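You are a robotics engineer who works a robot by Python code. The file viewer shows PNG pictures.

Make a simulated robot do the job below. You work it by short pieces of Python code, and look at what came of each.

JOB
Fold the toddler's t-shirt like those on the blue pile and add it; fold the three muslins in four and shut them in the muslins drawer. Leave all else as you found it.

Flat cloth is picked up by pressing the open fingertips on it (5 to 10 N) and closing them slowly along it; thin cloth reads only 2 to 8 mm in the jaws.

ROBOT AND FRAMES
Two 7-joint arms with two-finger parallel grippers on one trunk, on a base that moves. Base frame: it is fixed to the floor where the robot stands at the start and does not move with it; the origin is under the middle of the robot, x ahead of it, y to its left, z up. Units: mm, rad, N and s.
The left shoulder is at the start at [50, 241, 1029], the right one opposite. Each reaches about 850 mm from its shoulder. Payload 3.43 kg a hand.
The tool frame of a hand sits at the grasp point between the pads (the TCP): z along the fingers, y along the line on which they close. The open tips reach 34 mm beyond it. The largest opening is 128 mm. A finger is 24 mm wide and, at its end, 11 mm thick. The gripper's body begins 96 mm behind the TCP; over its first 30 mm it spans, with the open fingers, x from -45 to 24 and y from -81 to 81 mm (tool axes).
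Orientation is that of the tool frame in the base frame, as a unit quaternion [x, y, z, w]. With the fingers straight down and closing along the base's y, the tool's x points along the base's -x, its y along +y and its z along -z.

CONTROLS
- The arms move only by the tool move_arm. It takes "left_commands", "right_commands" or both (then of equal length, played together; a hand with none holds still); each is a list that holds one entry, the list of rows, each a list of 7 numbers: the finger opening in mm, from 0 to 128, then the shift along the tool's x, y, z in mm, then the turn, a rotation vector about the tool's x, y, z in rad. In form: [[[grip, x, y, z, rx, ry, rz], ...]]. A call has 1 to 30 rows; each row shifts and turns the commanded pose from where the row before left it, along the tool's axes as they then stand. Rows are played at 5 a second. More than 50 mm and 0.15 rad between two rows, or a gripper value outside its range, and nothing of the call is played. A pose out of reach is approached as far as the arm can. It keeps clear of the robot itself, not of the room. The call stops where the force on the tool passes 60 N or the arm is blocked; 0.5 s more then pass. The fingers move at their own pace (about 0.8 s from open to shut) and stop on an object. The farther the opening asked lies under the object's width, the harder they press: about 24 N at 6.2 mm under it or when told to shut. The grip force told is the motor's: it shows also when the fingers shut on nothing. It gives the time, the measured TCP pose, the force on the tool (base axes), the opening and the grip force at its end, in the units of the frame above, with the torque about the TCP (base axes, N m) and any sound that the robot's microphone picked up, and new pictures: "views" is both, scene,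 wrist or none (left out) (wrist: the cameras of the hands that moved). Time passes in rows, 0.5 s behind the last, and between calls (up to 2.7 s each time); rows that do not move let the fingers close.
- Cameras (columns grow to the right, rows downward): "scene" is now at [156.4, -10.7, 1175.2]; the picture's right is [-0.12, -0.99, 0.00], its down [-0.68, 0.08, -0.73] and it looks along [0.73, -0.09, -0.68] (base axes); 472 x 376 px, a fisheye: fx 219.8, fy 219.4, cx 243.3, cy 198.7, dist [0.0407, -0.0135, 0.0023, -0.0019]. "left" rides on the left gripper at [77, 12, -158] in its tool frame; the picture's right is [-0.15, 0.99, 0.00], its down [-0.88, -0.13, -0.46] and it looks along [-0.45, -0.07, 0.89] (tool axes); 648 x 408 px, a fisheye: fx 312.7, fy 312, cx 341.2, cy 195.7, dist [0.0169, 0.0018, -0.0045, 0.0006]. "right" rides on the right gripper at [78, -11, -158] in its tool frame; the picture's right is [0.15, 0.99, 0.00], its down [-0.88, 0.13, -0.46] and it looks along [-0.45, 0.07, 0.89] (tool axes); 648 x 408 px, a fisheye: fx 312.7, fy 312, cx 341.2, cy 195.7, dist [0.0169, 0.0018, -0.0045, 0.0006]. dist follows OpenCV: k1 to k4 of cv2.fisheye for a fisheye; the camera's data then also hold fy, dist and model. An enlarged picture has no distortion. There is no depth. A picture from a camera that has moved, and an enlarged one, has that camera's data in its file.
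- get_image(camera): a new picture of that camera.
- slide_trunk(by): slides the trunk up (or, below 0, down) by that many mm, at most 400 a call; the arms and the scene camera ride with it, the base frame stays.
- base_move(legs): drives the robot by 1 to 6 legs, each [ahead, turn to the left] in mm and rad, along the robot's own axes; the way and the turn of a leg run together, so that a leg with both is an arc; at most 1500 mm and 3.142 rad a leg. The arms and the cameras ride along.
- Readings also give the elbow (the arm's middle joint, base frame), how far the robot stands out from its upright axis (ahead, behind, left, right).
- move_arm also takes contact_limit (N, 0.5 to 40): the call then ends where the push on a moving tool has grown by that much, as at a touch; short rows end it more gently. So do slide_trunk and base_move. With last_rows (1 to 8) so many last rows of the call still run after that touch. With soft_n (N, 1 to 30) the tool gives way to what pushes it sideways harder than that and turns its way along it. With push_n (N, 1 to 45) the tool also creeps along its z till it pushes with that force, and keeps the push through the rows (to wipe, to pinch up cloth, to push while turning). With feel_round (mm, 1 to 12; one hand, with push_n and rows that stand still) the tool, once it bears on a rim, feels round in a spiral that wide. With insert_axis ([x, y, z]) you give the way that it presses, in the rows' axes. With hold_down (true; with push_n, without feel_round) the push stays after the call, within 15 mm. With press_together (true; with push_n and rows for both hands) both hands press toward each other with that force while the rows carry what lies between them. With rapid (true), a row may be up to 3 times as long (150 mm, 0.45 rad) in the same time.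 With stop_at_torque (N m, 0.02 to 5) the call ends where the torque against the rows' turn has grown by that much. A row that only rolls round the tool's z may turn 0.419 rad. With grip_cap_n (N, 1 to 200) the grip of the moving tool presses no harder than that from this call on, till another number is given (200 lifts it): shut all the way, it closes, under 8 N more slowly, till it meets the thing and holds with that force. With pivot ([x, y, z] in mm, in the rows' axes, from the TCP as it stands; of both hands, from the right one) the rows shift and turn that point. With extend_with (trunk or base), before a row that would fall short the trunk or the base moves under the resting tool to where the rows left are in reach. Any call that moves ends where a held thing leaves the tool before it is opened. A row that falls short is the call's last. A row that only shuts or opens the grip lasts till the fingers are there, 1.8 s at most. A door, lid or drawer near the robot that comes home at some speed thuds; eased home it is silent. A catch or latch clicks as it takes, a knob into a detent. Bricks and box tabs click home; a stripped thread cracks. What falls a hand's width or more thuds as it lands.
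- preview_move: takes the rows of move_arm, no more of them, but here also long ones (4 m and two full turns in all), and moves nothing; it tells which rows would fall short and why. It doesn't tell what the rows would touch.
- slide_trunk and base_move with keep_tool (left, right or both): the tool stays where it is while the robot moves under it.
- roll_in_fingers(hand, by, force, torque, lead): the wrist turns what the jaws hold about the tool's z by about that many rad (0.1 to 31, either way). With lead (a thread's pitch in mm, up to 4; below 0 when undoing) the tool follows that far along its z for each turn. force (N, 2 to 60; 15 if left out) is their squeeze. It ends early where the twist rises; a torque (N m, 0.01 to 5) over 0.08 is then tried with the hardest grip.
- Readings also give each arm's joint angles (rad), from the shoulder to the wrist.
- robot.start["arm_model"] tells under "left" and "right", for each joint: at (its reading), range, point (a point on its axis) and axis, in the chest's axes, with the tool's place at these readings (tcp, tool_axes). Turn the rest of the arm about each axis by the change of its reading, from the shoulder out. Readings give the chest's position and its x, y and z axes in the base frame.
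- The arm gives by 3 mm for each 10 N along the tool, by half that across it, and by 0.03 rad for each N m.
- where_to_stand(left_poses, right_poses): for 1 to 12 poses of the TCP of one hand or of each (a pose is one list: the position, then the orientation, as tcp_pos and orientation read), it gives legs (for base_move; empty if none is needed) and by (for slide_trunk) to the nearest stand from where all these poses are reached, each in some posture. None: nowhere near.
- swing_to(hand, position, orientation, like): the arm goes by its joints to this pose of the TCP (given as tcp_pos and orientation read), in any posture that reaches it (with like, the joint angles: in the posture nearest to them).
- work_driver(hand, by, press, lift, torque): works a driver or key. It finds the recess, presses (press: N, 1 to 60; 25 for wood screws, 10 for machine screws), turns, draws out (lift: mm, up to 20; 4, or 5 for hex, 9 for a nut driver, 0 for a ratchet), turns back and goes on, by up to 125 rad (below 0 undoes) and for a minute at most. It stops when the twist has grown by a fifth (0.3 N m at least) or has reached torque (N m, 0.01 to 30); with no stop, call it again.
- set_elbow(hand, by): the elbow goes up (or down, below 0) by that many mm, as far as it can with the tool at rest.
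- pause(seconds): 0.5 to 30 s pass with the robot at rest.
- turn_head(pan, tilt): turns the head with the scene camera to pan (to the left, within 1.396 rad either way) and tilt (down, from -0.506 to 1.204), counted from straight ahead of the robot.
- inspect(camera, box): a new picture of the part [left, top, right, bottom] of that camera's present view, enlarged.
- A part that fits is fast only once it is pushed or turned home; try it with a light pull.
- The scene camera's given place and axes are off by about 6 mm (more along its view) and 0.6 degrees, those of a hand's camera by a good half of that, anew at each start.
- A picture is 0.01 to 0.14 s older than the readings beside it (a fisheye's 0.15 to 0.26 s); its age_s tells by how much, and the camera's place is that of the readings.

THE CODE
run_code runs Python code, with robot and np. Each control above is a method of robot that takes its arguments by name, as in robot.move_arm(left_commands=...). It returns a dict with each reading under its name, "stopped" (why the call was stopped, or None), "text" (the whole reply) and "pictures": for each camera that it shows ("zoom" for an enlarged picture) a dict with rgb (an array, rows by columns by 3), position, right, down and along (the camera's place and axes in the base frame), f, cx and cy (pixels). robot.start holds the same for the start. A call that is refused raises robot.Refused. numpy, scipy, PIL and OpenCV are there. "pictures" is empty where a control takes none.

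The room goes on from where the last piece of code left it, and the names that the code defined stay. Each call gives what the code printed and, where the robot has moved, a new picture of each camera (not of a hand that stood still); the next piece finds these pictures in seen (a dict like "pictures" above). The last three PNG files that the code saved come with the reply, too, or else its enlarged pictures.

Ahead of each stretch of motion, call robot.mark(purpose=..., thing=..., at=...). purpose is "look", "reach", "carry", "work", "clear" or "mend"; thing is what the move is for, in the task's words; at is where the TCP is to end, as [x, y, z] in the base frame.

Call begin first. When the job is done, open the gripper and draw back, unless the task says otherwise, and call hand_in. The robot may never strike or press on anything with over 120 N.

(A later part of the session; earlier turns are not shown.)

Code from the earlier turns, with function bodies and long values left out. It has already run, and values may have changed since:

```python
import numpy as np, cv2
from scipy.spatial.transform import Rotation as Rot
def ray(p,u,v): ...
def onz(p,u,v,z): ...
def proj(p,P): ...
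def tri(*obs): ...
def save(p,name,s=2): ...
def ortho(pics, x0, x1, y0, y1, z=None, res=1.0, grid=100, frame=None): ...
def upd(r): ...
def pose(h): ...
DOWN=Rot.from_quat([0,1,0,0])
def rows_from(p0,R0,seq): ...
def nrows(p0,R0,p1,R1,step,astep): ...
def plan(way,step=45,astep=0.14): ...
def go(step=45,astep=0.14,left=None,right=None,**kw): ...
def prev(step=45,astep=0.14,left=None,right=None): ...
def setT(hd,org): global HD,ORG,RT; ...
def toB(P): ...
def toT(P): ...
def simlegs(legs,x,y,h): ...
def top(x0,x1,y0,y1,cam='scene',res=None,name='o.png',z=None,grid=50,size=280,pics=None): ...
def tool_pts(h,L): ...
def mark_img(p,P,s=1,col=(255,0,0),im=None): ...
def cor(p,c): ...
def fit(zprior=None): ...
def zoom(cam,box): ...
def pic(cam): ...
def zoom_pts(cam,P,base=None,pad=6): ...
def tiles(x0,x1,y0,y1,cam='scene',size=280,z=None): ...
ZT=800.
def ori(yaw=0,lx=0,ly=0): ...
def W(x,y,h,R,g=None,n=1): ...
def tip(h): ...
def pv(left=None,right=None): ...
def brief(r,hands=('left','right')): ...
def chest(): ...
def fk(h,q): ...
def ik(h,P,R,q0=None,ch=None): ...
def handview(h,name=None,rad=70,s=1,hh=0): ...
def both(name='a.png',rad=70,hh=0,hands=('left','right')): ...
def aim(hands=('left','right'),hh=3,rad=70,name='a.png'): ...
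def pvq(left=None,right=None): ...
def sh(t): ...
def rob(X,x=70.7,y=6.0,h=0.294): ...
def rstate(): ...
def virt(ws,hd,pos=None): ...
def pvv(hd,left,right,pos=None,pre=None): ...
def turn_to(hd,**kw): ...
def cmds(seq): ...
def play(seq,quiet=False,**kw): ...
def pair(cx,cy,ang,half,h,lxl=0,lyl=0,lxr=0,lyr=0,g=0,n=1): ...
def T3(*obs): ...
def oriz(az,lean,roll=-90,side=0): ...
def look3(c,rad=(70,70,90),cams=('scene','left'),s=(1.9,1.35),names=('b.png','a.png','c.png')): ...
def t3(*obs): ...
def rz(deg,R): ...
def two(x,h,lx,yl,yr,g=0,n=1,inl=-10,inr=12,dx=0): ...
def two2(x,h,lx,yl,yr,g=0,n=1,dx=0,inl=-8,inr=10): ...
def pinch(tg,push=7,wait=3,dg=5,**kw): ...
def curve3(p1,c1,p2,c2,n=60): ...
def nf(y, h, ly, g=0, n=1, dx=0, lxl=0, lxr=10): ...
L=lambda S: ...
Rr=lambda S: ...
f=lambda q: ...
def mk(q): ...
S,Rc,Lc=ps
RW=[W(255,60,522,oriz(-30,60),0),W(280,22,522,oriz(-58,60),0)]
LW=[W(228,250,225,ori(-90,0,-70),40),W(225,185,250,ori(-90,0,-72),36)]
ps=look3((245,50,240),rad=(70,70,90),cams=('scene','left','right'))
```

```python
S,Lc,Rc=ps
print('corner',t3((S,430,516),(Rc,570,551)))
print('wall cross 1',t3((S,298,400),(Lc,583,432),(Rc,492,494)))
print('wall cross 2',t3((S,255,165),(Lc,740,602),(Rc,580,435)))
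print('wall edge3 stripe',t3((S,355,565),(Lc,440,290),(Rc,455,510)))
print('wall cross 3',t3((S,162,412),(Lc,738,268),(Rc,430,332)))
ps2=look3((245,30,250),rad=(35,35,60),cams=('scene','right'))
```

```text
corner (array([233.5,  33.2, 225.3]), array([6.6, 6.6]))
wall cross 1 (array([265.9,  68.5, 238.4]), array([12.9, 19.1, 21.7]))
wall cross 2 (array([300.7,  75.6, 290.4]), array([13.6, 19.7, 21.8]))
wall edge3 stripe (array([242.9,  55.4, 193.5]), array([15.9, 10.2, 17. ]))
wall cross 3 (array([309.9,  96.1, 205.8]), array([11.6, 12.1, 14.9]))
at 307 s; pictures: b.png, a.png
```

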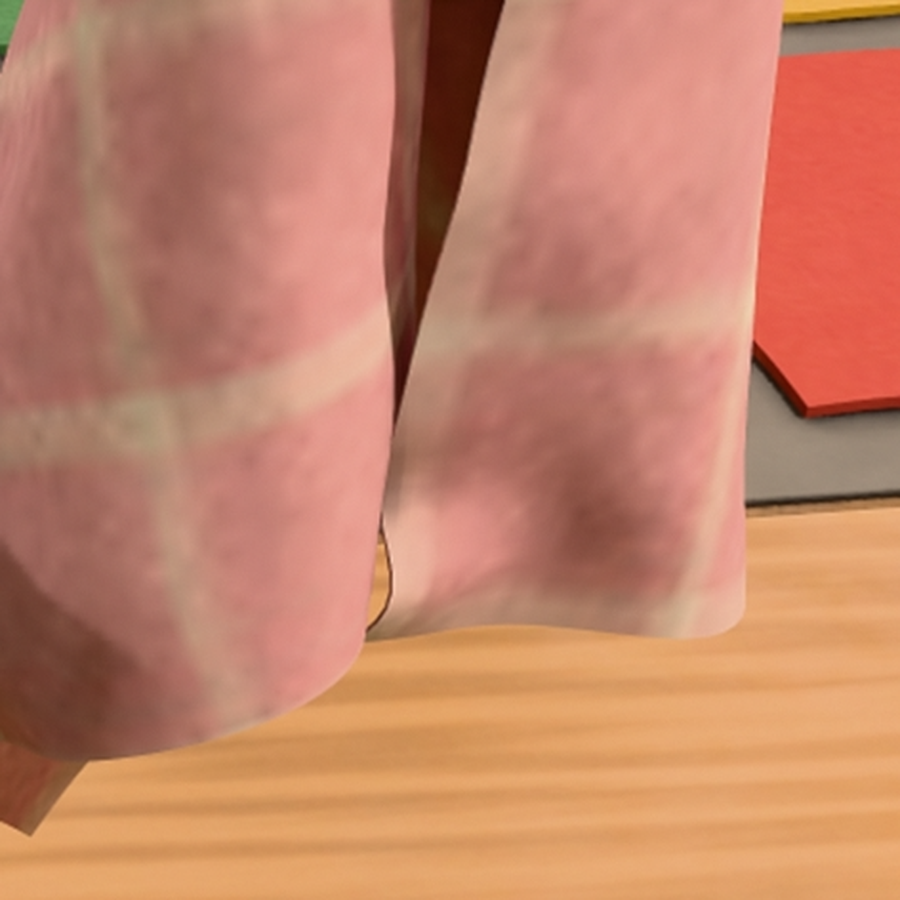

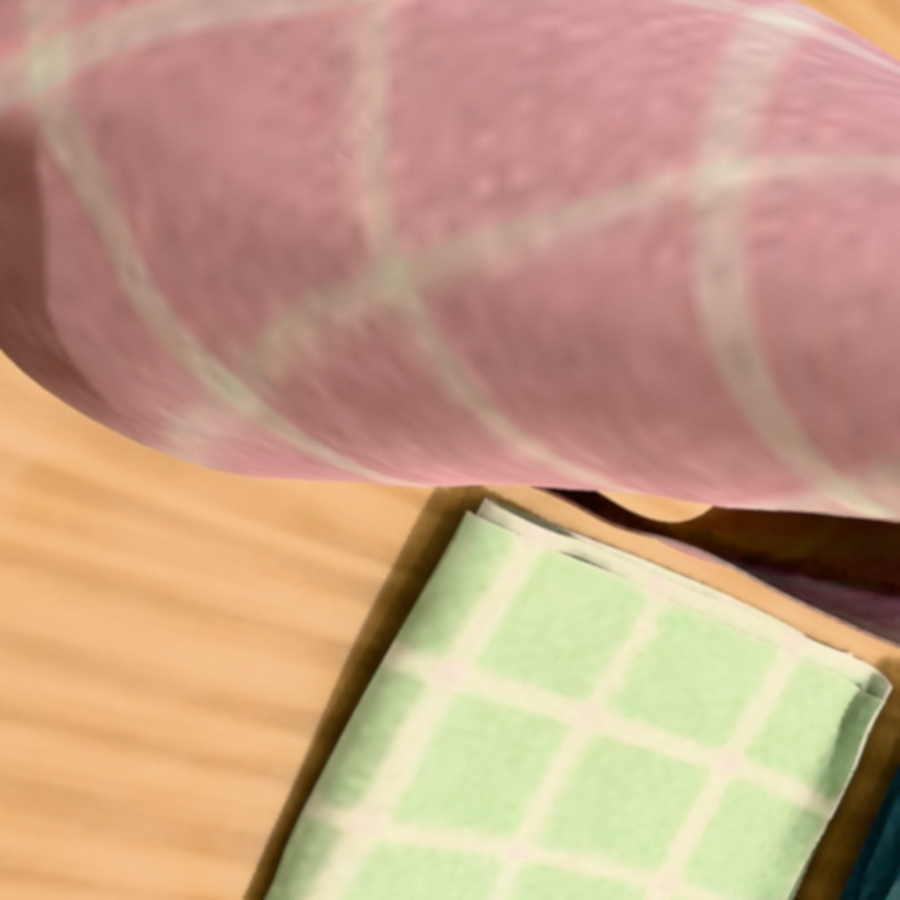

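```python
a1=pic('scene')['rgb'].astype(float); a2=pic('scene')['rgb'].astype(float); print(np.abs(a1-a2)[60:200,240:330].mean(),np.abs(a1-a2)[220:340,200:300].mean())
ps=look3((260,50,250),rad=(60,60,80),cams=('scene','left','right'))
```

```text
0.7961640211640212 0.7946388888888889
at 307 s; pictures: b.png, a.png, c.png
```

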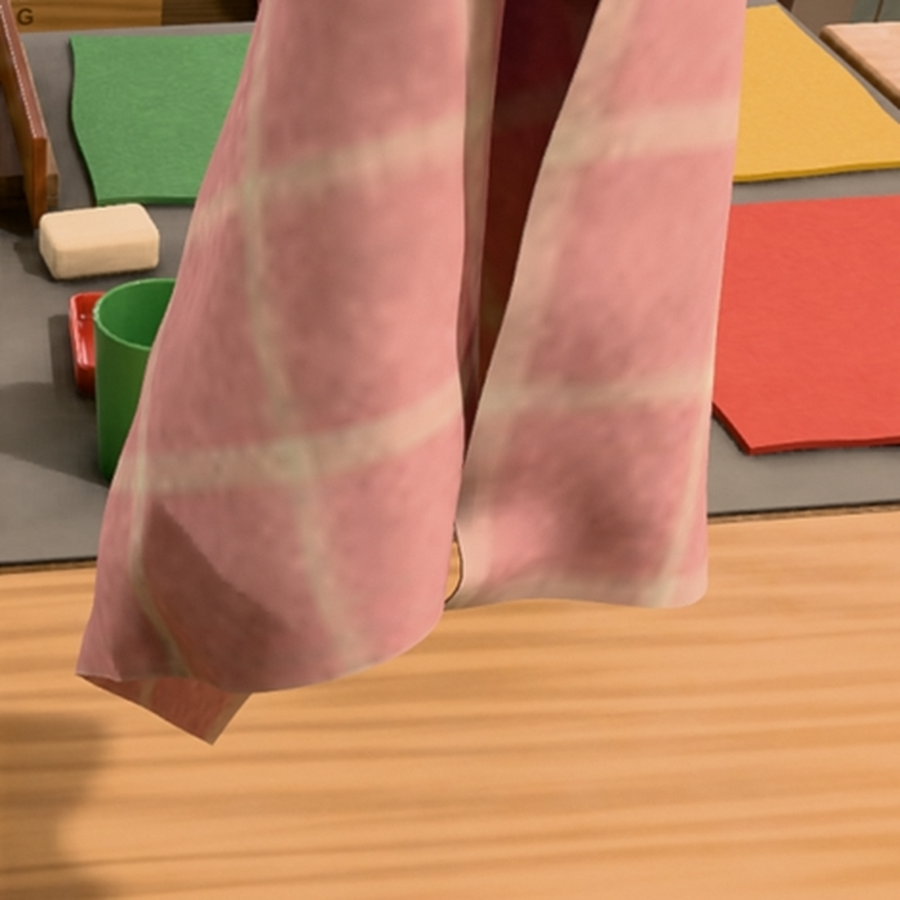

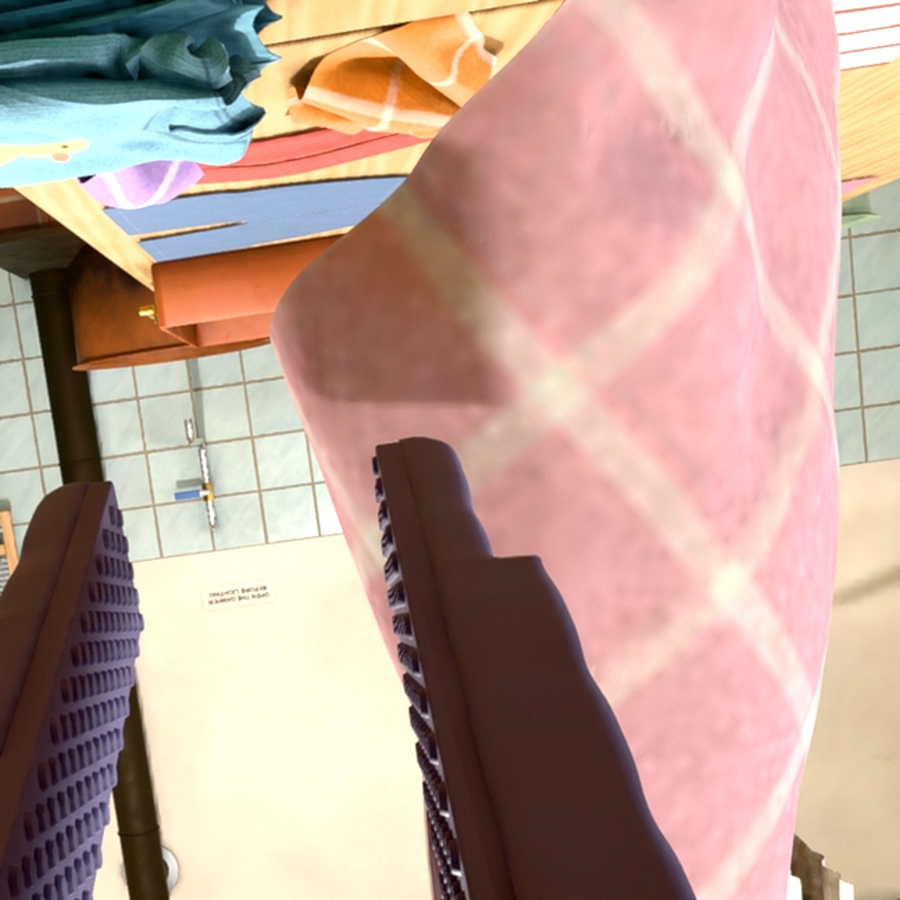

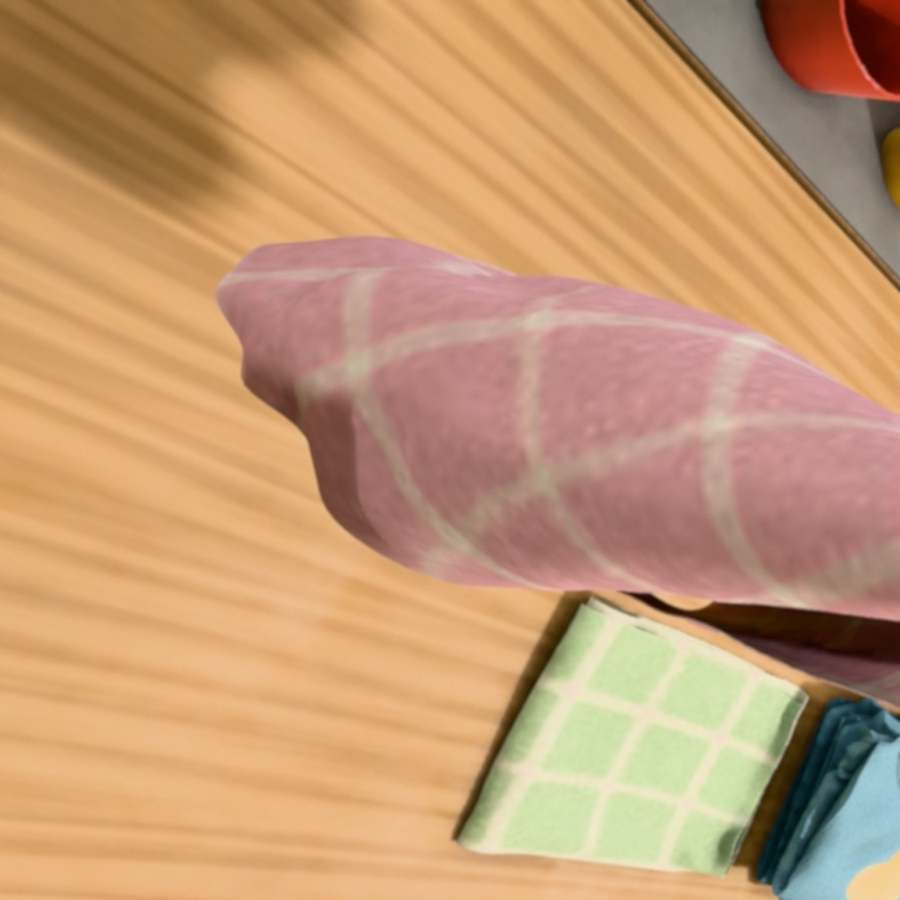

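```python
S,Lc,Rc=ps
for nm,a,b,c in (('cross1',(293,458),(555,393),(462,543)),('cross2',(250,195),(728,588),(543,477)),('e3 stripe',(357,665),(388,205),(425,568)),('cross3',(138,478),(735,197),(357,370))):
    print(nm,t3((S,*a),(Lc,*b)),t3((S,*a),(Rc,*c)),t3((Lc,*b),(Rc,*c)))
print('bottom corner'); 
# rays from the scene camera through the flap's corner and edge
for nm,uv in (('corner',(443,608)),('edge stripe1',(478,405)),('edge stripe2',(550,145)),('e2 stripe',(657,605)),('e2 end',(707,598))):
    u,v=[(q+.5)/S['k']-.5 for q in uv]
    print(nm,[np.round(toT(onz(S,u,v,ZT+h))-[0,0,ZT]).tolist() for h in (170,195,220,260,320)])
```

```text
cross1 (array([290.1,  59.6, 235.5]), array([1.5, 1.5])) (array([242.3,  75.3, 265.6]), array([2.1, 2.1])) (array([265. ,  71.9, 238.7]), array([23.8, 23.8]))
cross2 (array([325.1,  67.1, 288.2]), array([1.5, 1.5])) (array([270.9,  83.8, 315.2]), array([2.8, 2.8])) (array([295.8,  80.6, 284.8]), array([24., 24.]))
e3 stripe (array([259.3,  44.5, 187.1]), array([0.6, 0.6])) (array([226.9,  60.2, 215. ]), array([4., 4.])) (array([241.8,  57. , 190. ]), array([16.3, 16.3]))
cross3 (array([327.2,  92.4, 203.6]), array([1.5, 1.5])) (array([280.4, 103.7, 237.1]), array([2.2, 2.2])) (array([302.1, 102.8, 204.3]), array([20.2, 20.2]))
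bottom corner
corner [[302.0, 6.0, 170.0], [271.0, 19.0, 195.0], [241.0, 32.0, 220.0], [193.0, 52.0, 260.0], [120.0, 83.0, 320.0]]
edge stripe1 [[407.0, -37.0, 170.0], [368.0, -21.0, 195.0], [330.0, -5.0, 220.0], [268.0, 21.0, 260.0], [176.0, 60.0, 320.0]]
edge stripe2 [[600.0, -128.0, 170.0], [547.0, -105.0, 195.0], [493.0, -82.0, 220.0], [407.0, -44.0, 260.0], [279.0, 12.0, 320.0]]
e2 stripe [[295.0, -56.0, 170.0], [266.0, -38.0, 195.0], [236.0, -21.0, 220.0], [188.0, 8.0, 260.0], [117.0, 50.0, 320.0]]
e2 end [[297.0, -72.0, 170.0], [267.0, -53.0, 195.0], [237.0, -34.0, 220.0], [189.0, -4.0, 260.0], [117.0, 42.0, 320.0]]
at 307 s; pictures: none, as the robot has not moved
```

```python
for uv in ((460,840),(590,598),(807,697),(728,875)):
    u,v=[(q+.5)/Rc['k']-.5 for q in uv]; print(np.round(toT(onz(Rc,u,v,ZT+6))))
print(toT(Rc['position']),toT(Lc['position']),toT(S['position']))
zr=pic('right'); p,R=pose('right'); print(R.inv().apply(np.array(zr['position'])-p), R.inv().apply(zr['along']), R.inv().apply(zr['right']))
```

```text
[ 56. -82. 806.]
[231. -90. 806.]
[ 217. -267.  806.]
[  49. -268.  806.]
[ 253.36811013  209.68771946 1410.2578666 ] [ 237.26184022  391.24395116 1034.1471884 ] [ -86.24017266  170.53775708 1290.05553411]
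[  76.96671541  -11.74161258 -159.6710129 ] [-0.45068314  0.07263142  0.88972433] [ 0.14620229  0.98923205 -0.00669693]
at 307 s; pictures: none, as the robot has not moved
```

```python
print(t3((S,138,478),(Lc,555,393),(Rc,357,370)))
print(t3((S,185,670),(Lc,388,205),(Rc,300,388)))
print(t3((Lc,728,588),(Rc,535,320)))
print('edge 1')
E=curve3(S,[(458,520),(470,440),(490,370),(520,250),(550,145),(595,10)],Rc,[(600,591),(630,596),(680,618),(740,640),(800,668),(900,708)])
# silhouette of the wall from the left camera
for uv in ((272,325),(310,450),(360,560),(400,680)):
    u,v=[(q+.5)/Lc['k']-.5 for q in uv]; o=toT(Lc['position']); d=RT.inv().apply(ray(Lc,u,v)[1] if isinstance(ray(Lc,u,v),tuple) else ray(Lc,u,v))
    print(uv,[np.round(o+d*(yy-o[1])/d[1]-[0,0,ZT]).tolist() for yy in (60,30)])
```

```text
(array([282.1, 103.5, 236.1]), array([2.4, 1.8, 2.7]))
(array([261.6,  96.3, 191.5]), array([ 5.9,  6.3, 10.1]))
(array([316.8,  91.4, 282.8]), array([0.9, 0.9]))
edge 1
(458, 520) (array([243.8,  29. , 245.3]), array([2.3, 2.3]))
(470, 440) (array([245.5,  31.3, 265.5]), array([0.1, 0.1]))
(490, 370) (array([246.7,  29.2, 282.9]), array([0.1, 0.1]))
(520, 250) (array([247. ,  27.4, 311.8]), array([0.1, 0.1]))
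(550, 145) (array([247.8,  25.2, 334.4]), array([0., 0.]))
(595, 10) (array([247.1,  21.8, 361.6]), array([0.1, 0.1]))
(272, 325) [[228.0, 60.0, 211.0], [227.0, 30.0, 209.0]]
(310, 450) [[232.0, 60.0, 242.0], [232.0, 30.0, 242.0]]
(360, 560) [[241.0, 60.0, 269.0], [241.0, 30.0, 272.0]]
(400, 680) [[246.0, 60.0, 300.0], [247.0, 30.0, 305.0]]
at 307 s; pictures: none, as the robot has not moved
```

```python
RL=lambda az,ln=82: rz(az+90,ori(-90,0,-ln))
LW=[W(200,90,315,RL(-60,78),28),W(230,35,335,RL(-50),26)]
nxt=[W(255,5,333,RL(-55),24),W(252,8,290,RL(-65),24),W(252,10,235,RL(-68),24)]
print(sh(pvq(left=LW+nxt)))
robot.mark(purpose='reach',thing='pink muslin',at=list(map(float,nxt[-1][0])))
r=go(left=LW,step=35)
ps=look3((245,30,320),rad=(45,45,70),cams=('scene','left','right'))
```

```text
every row is in reach
t=309.4 stopped=None
  left tip=[228.9  36.6 334.5] F=[-0.8 -0.5 -0.3] w=26.4 gf=0.0 q=[ 2.7  -0.11 -2.5   2.19  2.86  0.87 -0.02]
at 310 s; pictures: scene, left, b.png, a.png, c.png
```

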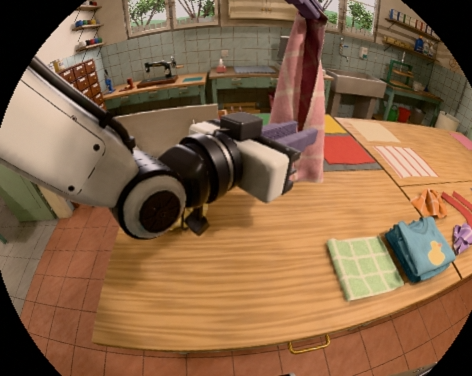

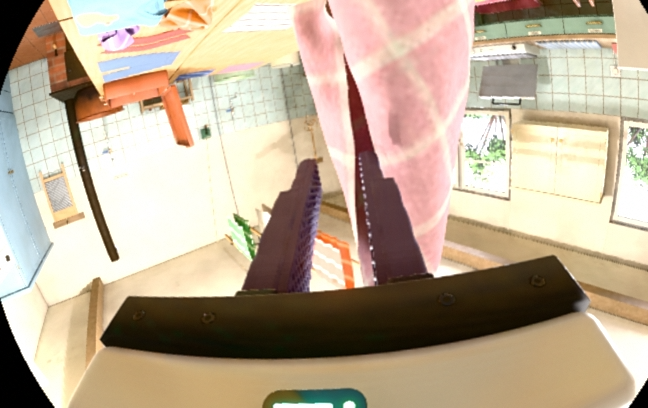

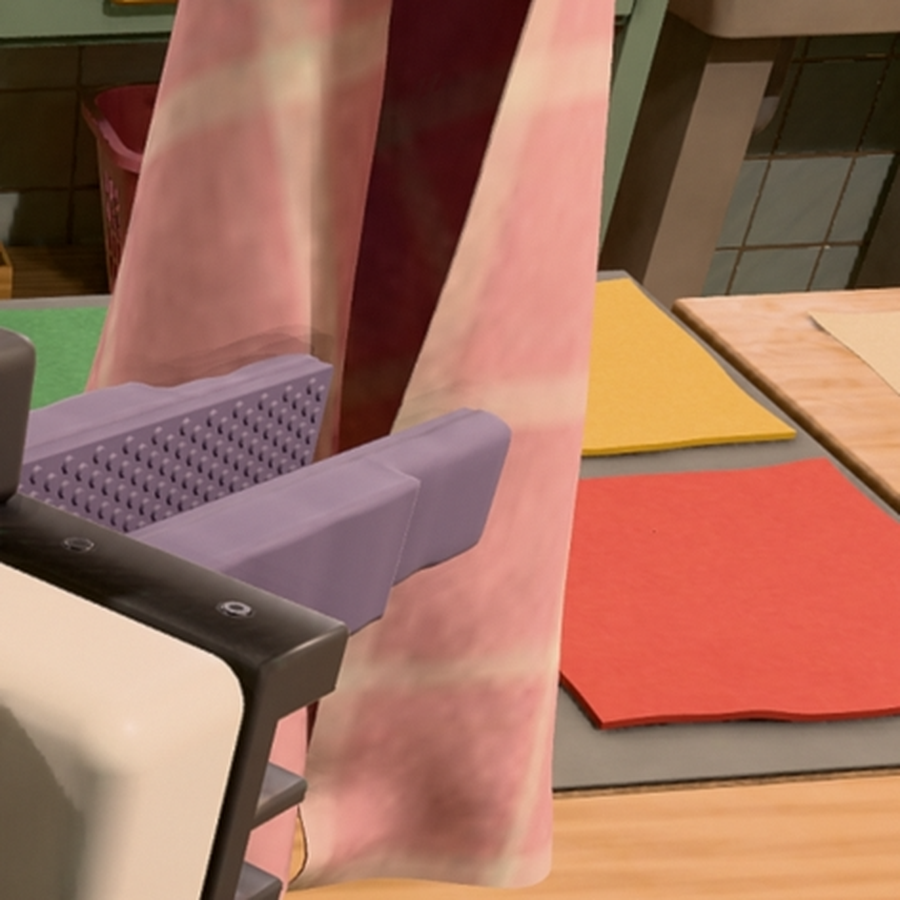

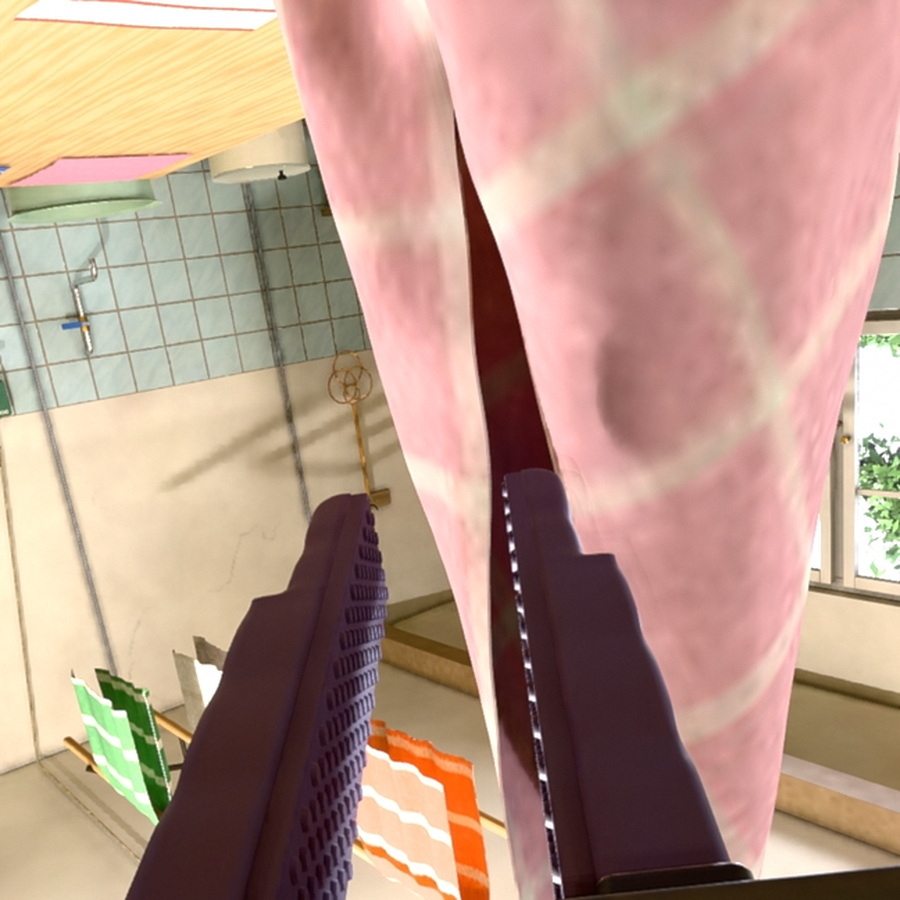

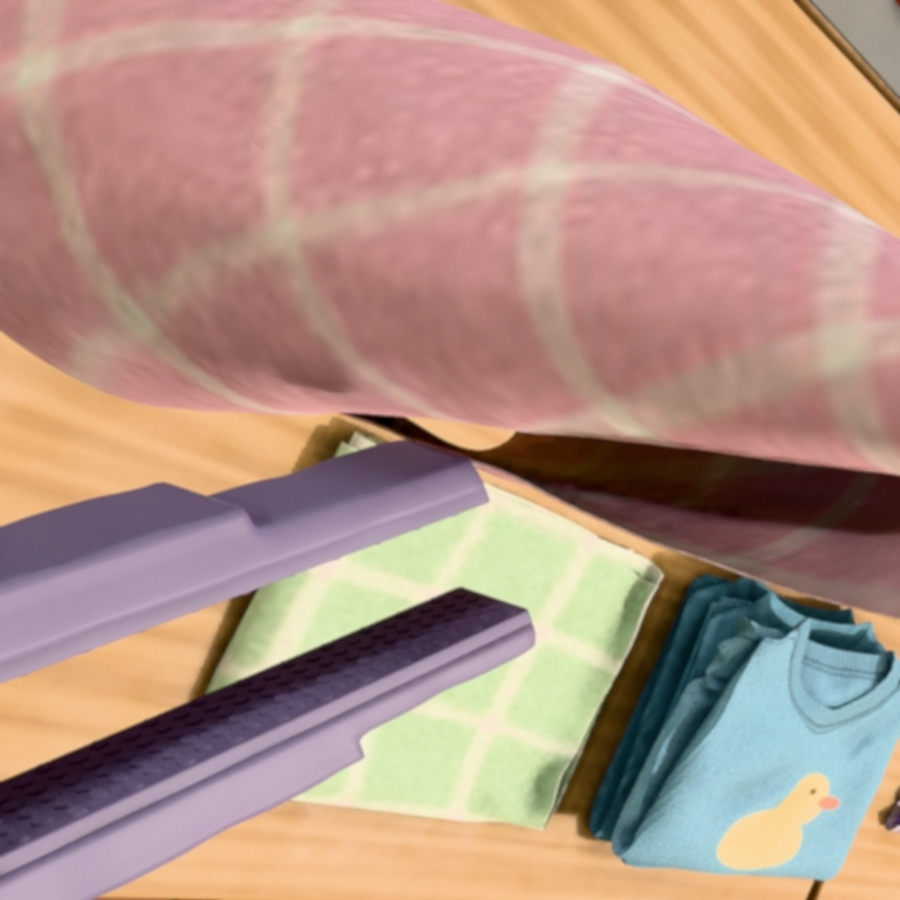

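```python
nxt=[W(255,8,333,RL(-52),26),W(252,7,295,RL(-58),24),W(249,7,238,RL(-62),22)]
print(sh(pvq(left=nxt)))
r=go(left=nxt,step=14)
ps=look3((245,22,250),rad=(45,45,55),cams=('scene','left','right'))
```

```text
every row is in reach
t=312.5 stopped=None
  left tip=[250.2   6.1 237.5] F=[-0.2 -0.1  0.6] w=22.6 gf=0.0 q=[ 2.13  0.09 -2.42  1.94  2.46  0.77 -0.3 ]
at 313 s; pictures: scene, left, b.png, a.png, c.png
```

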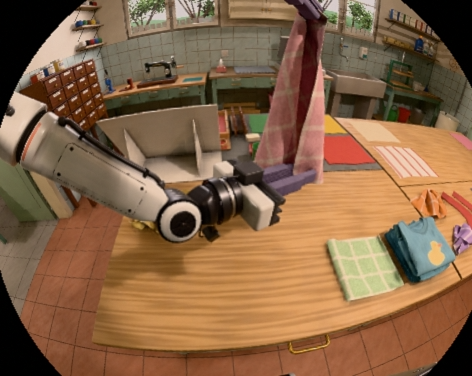

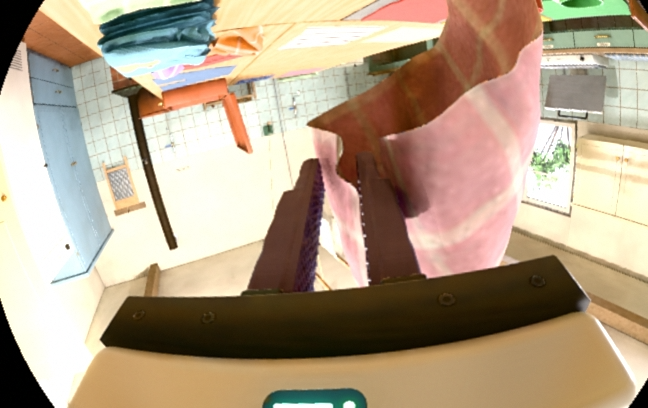

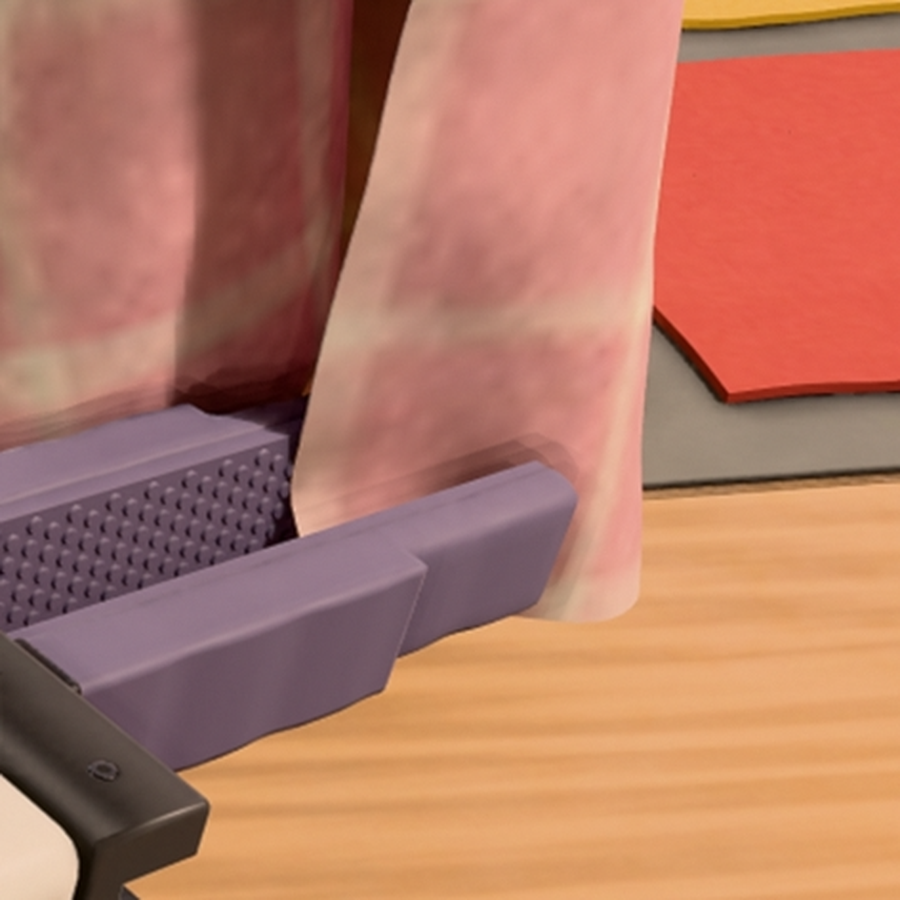

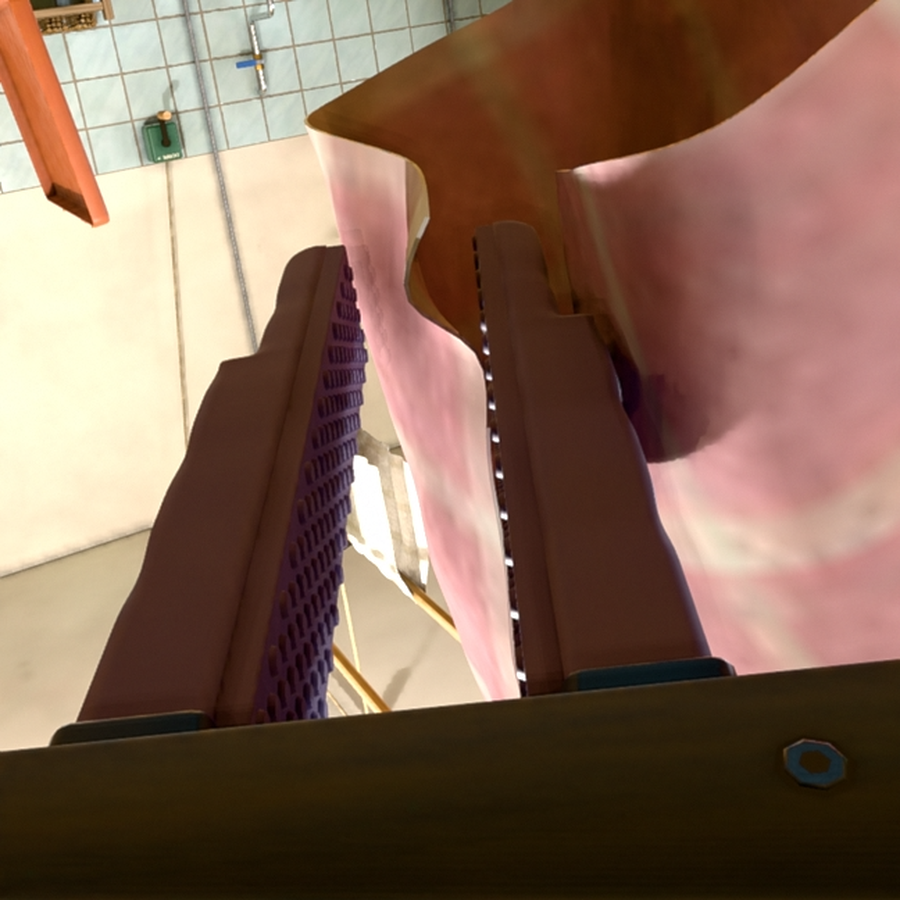

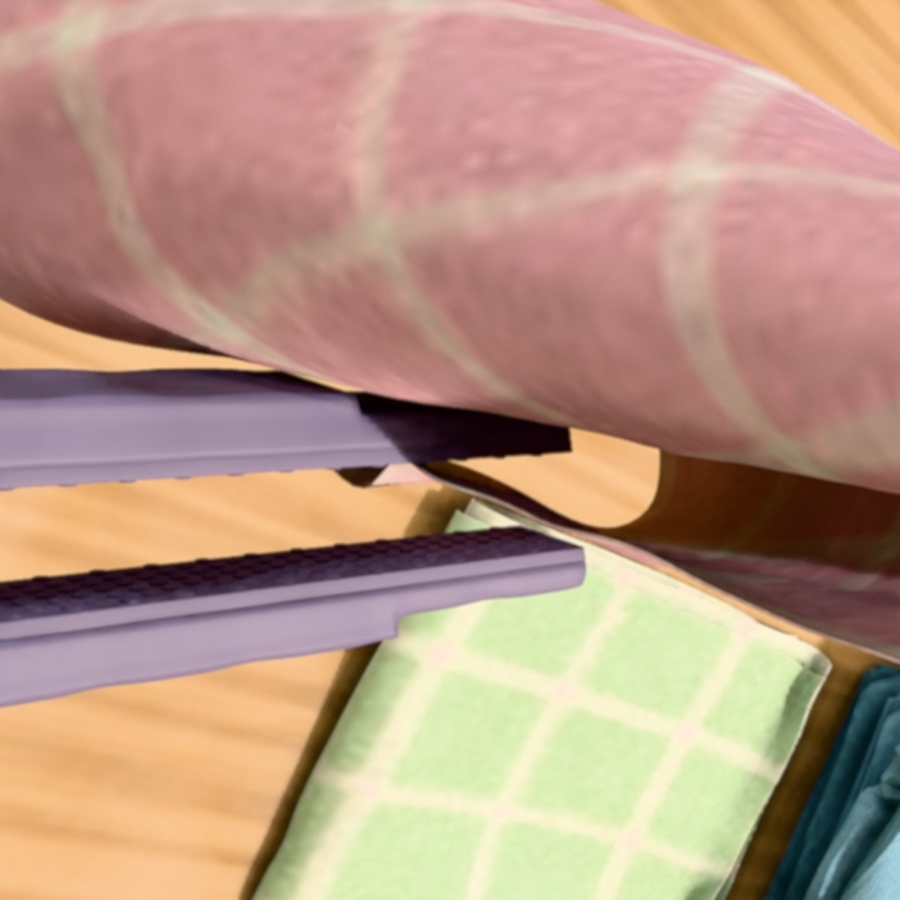

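```python
S,Lc,Rc=ps
def intool(X,h='left'):
    p,R=pose(h); return np.round(R.inv().apply(toB([X[0],X[1],ZT+X[2]])-p),1)
X=t3((Lc,428,215),(Rc,335,469)); print(X,intool(X[0]))
X=t3((Lc,408,290),(Rc,365,486)); print(X,intool(X[0]))
X=t3((S,293,495),(Rc,412,463),(Lc,478,355)); print(X,intool(X[0]))
```

```text
(array([235.1,  42.8, 217. ]), array([1.4, 1.4])) [25.9  4.  -2.2]
(array([232.7,  40.3, 228.1]), array([0.3, 0.3])) [14.7  0.7 -2.7]
(array([243.6,  38.7, 243.5]), array([2.7, 2.4, 1.1])) [-1.4  9.6  1.6]
at 313 s; pictures: none, as the robot has not moved
```

```python
p,R=pose('left'); p1=p+R.apply([11,1,-11])
r=go(left=[(p1,R,16,2),(p1,R,8,1),(p1,R,0,1),(p1,R,0,3)])
ps=look3((245,25,230),rad=(40,40,45),cams=('scene','left','right'))
```

```text
t=315.9 stopped=None
  left tip=[244.6  17.1 229.3] F=[-0.5  1.3 -0.8] w=1.6 gf=19.0 q=[ 2.08  0.15 -2.4   1.97  2.45  0.75 -0.38]
at 316 s; pictures: scene, left, b.png, a.png, c.png
```

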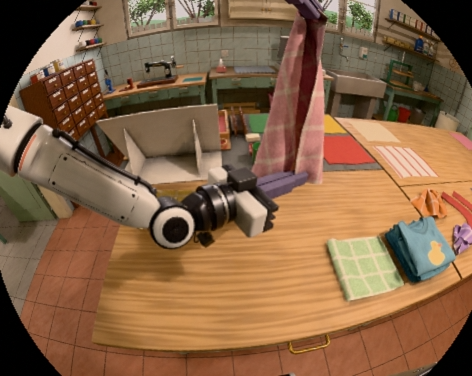

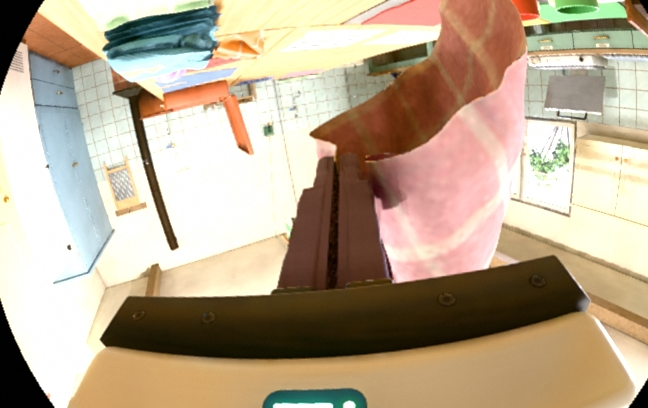

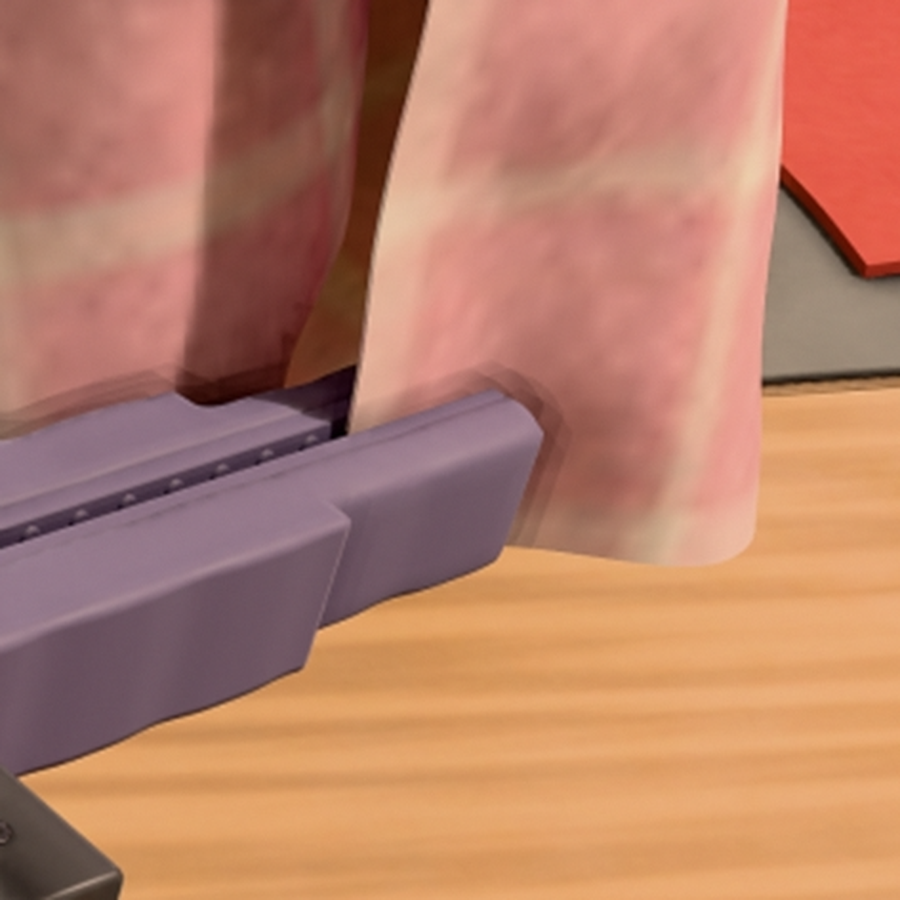

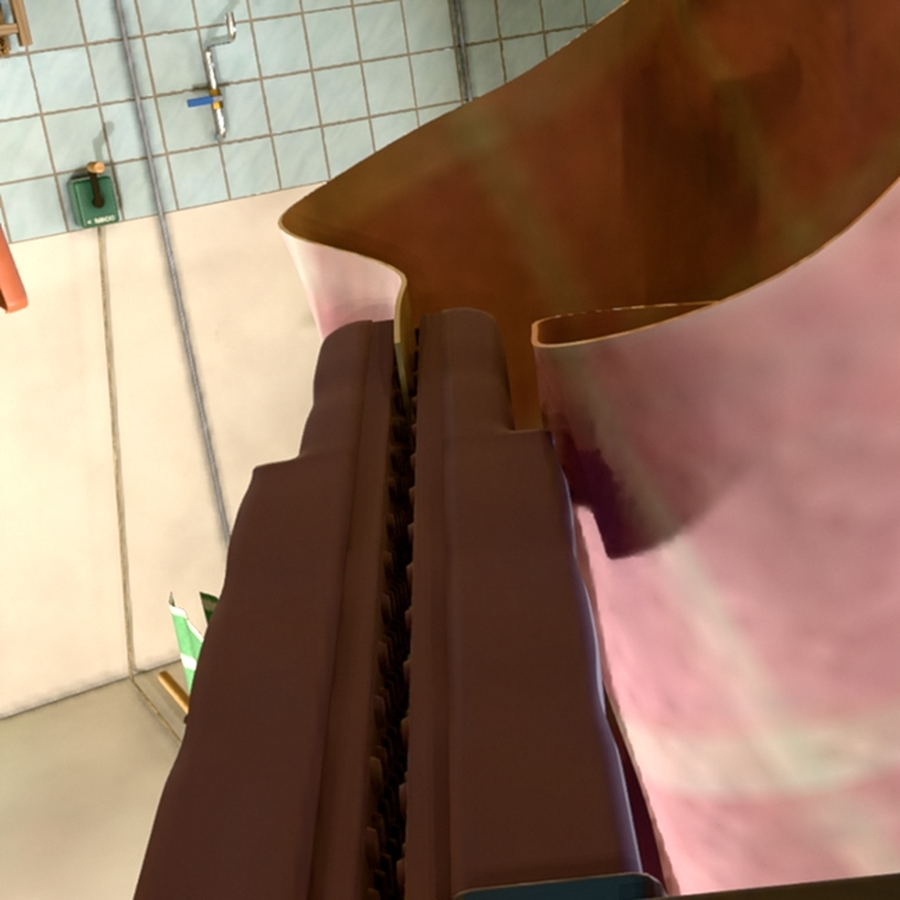

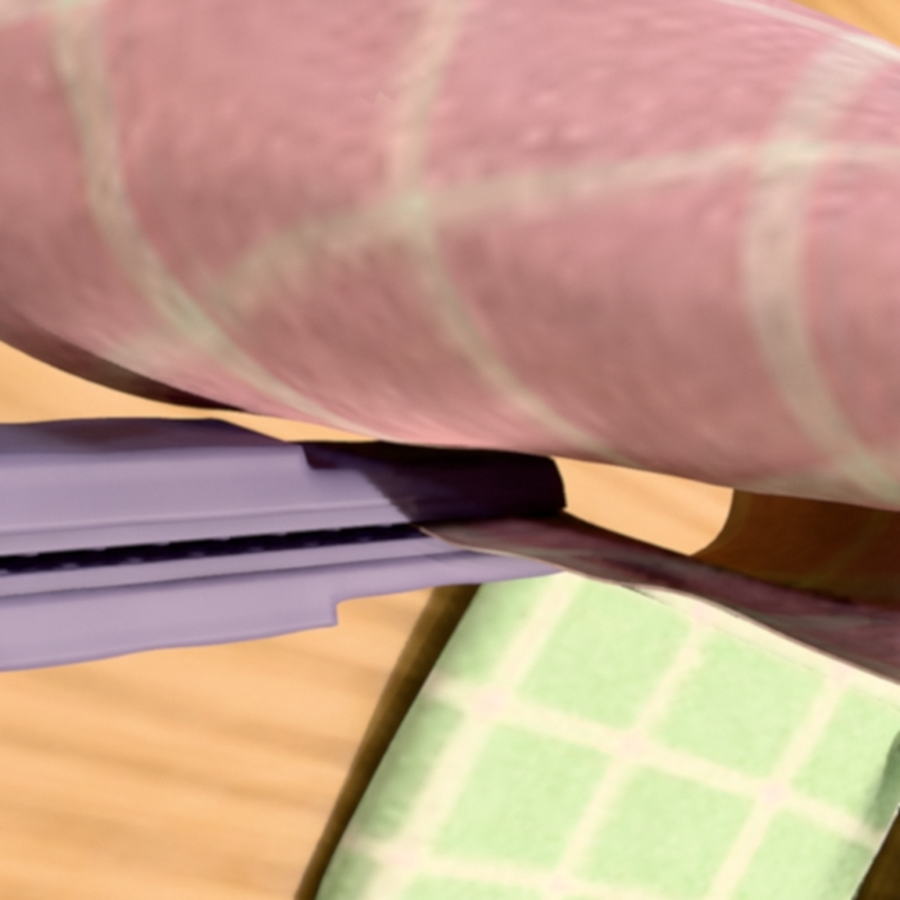

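```python
def o2(yaw,lx,ly): return RT*Rot.from_euler('y',-lx,degrees=True)*Rot.from_euler('x',ly,degrees=True)*Rot.from_euler('z',yaw,degrees=True)*DOWN
def slerp(Ra,Rb,t): return Ra*Rot.from_rotvec((Ra.inv()*Rb).as_rotvec()*t)
Rr0=pose('right')[1]
SL=[W(240,80,238,o2(-90,8,-76),0),W(243,160,270,o2(-90,15,-58),0),W(248,245,358,o2(-90,30,-30),0),W(250,288,410,o2(-90,40,-5),0)]
SR=[W(278,18,523,rz(-25,o2(-120,55,0)),0),W(272,12,522,o2(-175,48,10),0),W(262,2,508,o2(-225,42,30),0),W(250,-20,410,o2(-270,30,45),0)]
for w in SR: print(np.round(RT.inv().apply(w[1].apply([0,0,1])),2),np.round(RT.inv().apply(w[1].apply([1,0,0])),2))
print(np.round(RT.inv().apply(Rr0.apply([0,0,1])),2),np.round(RT.inv().apply(Rr0.apply([1,0,0])),2))
def lay(x,h,lx,yl=290,yr=-22,lyr=45,g=0,n=1): return W(x,yl,h,o2(-90,lx,0),g,n),W(x,yr,h,o2(-270,lx,lyr),g,n)
P1=[lay(250,335,40),lay(190,305,33),lay(105,255,18),lay(40,195,0),lay(5,150,-12)]
P2=[lay(75,140,-21),lay(160,100,-26),lay(215,50,-30),lay(235,13,-31)]
print(sh(pvq(left=SL,right=SR)))
print(sh(pvq(left=SL+L(P1+P2),right=SR+Rr(P1+P2))))
```

```text
[ 0.74 -0.35 -0.57] [0.63 0.66 0.41]
[ 0.73  0.17 -0.66] [0.66 0.09 0.75]
[ 0.58  0.5  -0.64] [ 0.76 -0.61  0.21]
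[ 0.35  0.71 -0.61] [ 0.35 -0.71 -0.61]
[ 0.46 -0.73 -0.5 ] [0.85 0.53 0.  ]
every row is in reach
every row is in reach
at 316 s; pictures: scene
```

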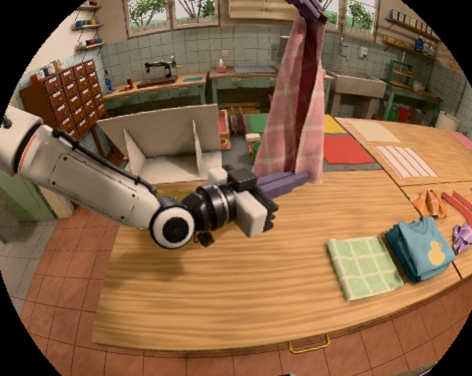

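```python
robot.mark(purpose='work',thing='pink muslin',at=list(map(float,SL[-1][0])))
r=go(left=SL,right=SR,step=30,astep=0.12)
ps=look3((250,135,240),rad=(60,200,190),cams=('scene','left','right'))
```

```text
t=323.2 stopped=None
  left tip=[249.1 289.  408.8] F=[-1.4 -2.2  0. ] w=1.6 gf=19.5 q=[ 2.96  0.39 -2.35  1.84 -0.94  0.94  2.57]
  right tip=[248.9 -20.3 408.2] F=[-0.2  1.  -0.9] w=2.4 gf=5.6 q=[ 2.37  1.14 -1.86  1.64 -0.73  1.2   1.9 ]
at 324 s; pictures: scene, right, left, b.png, a.png, c.png
```

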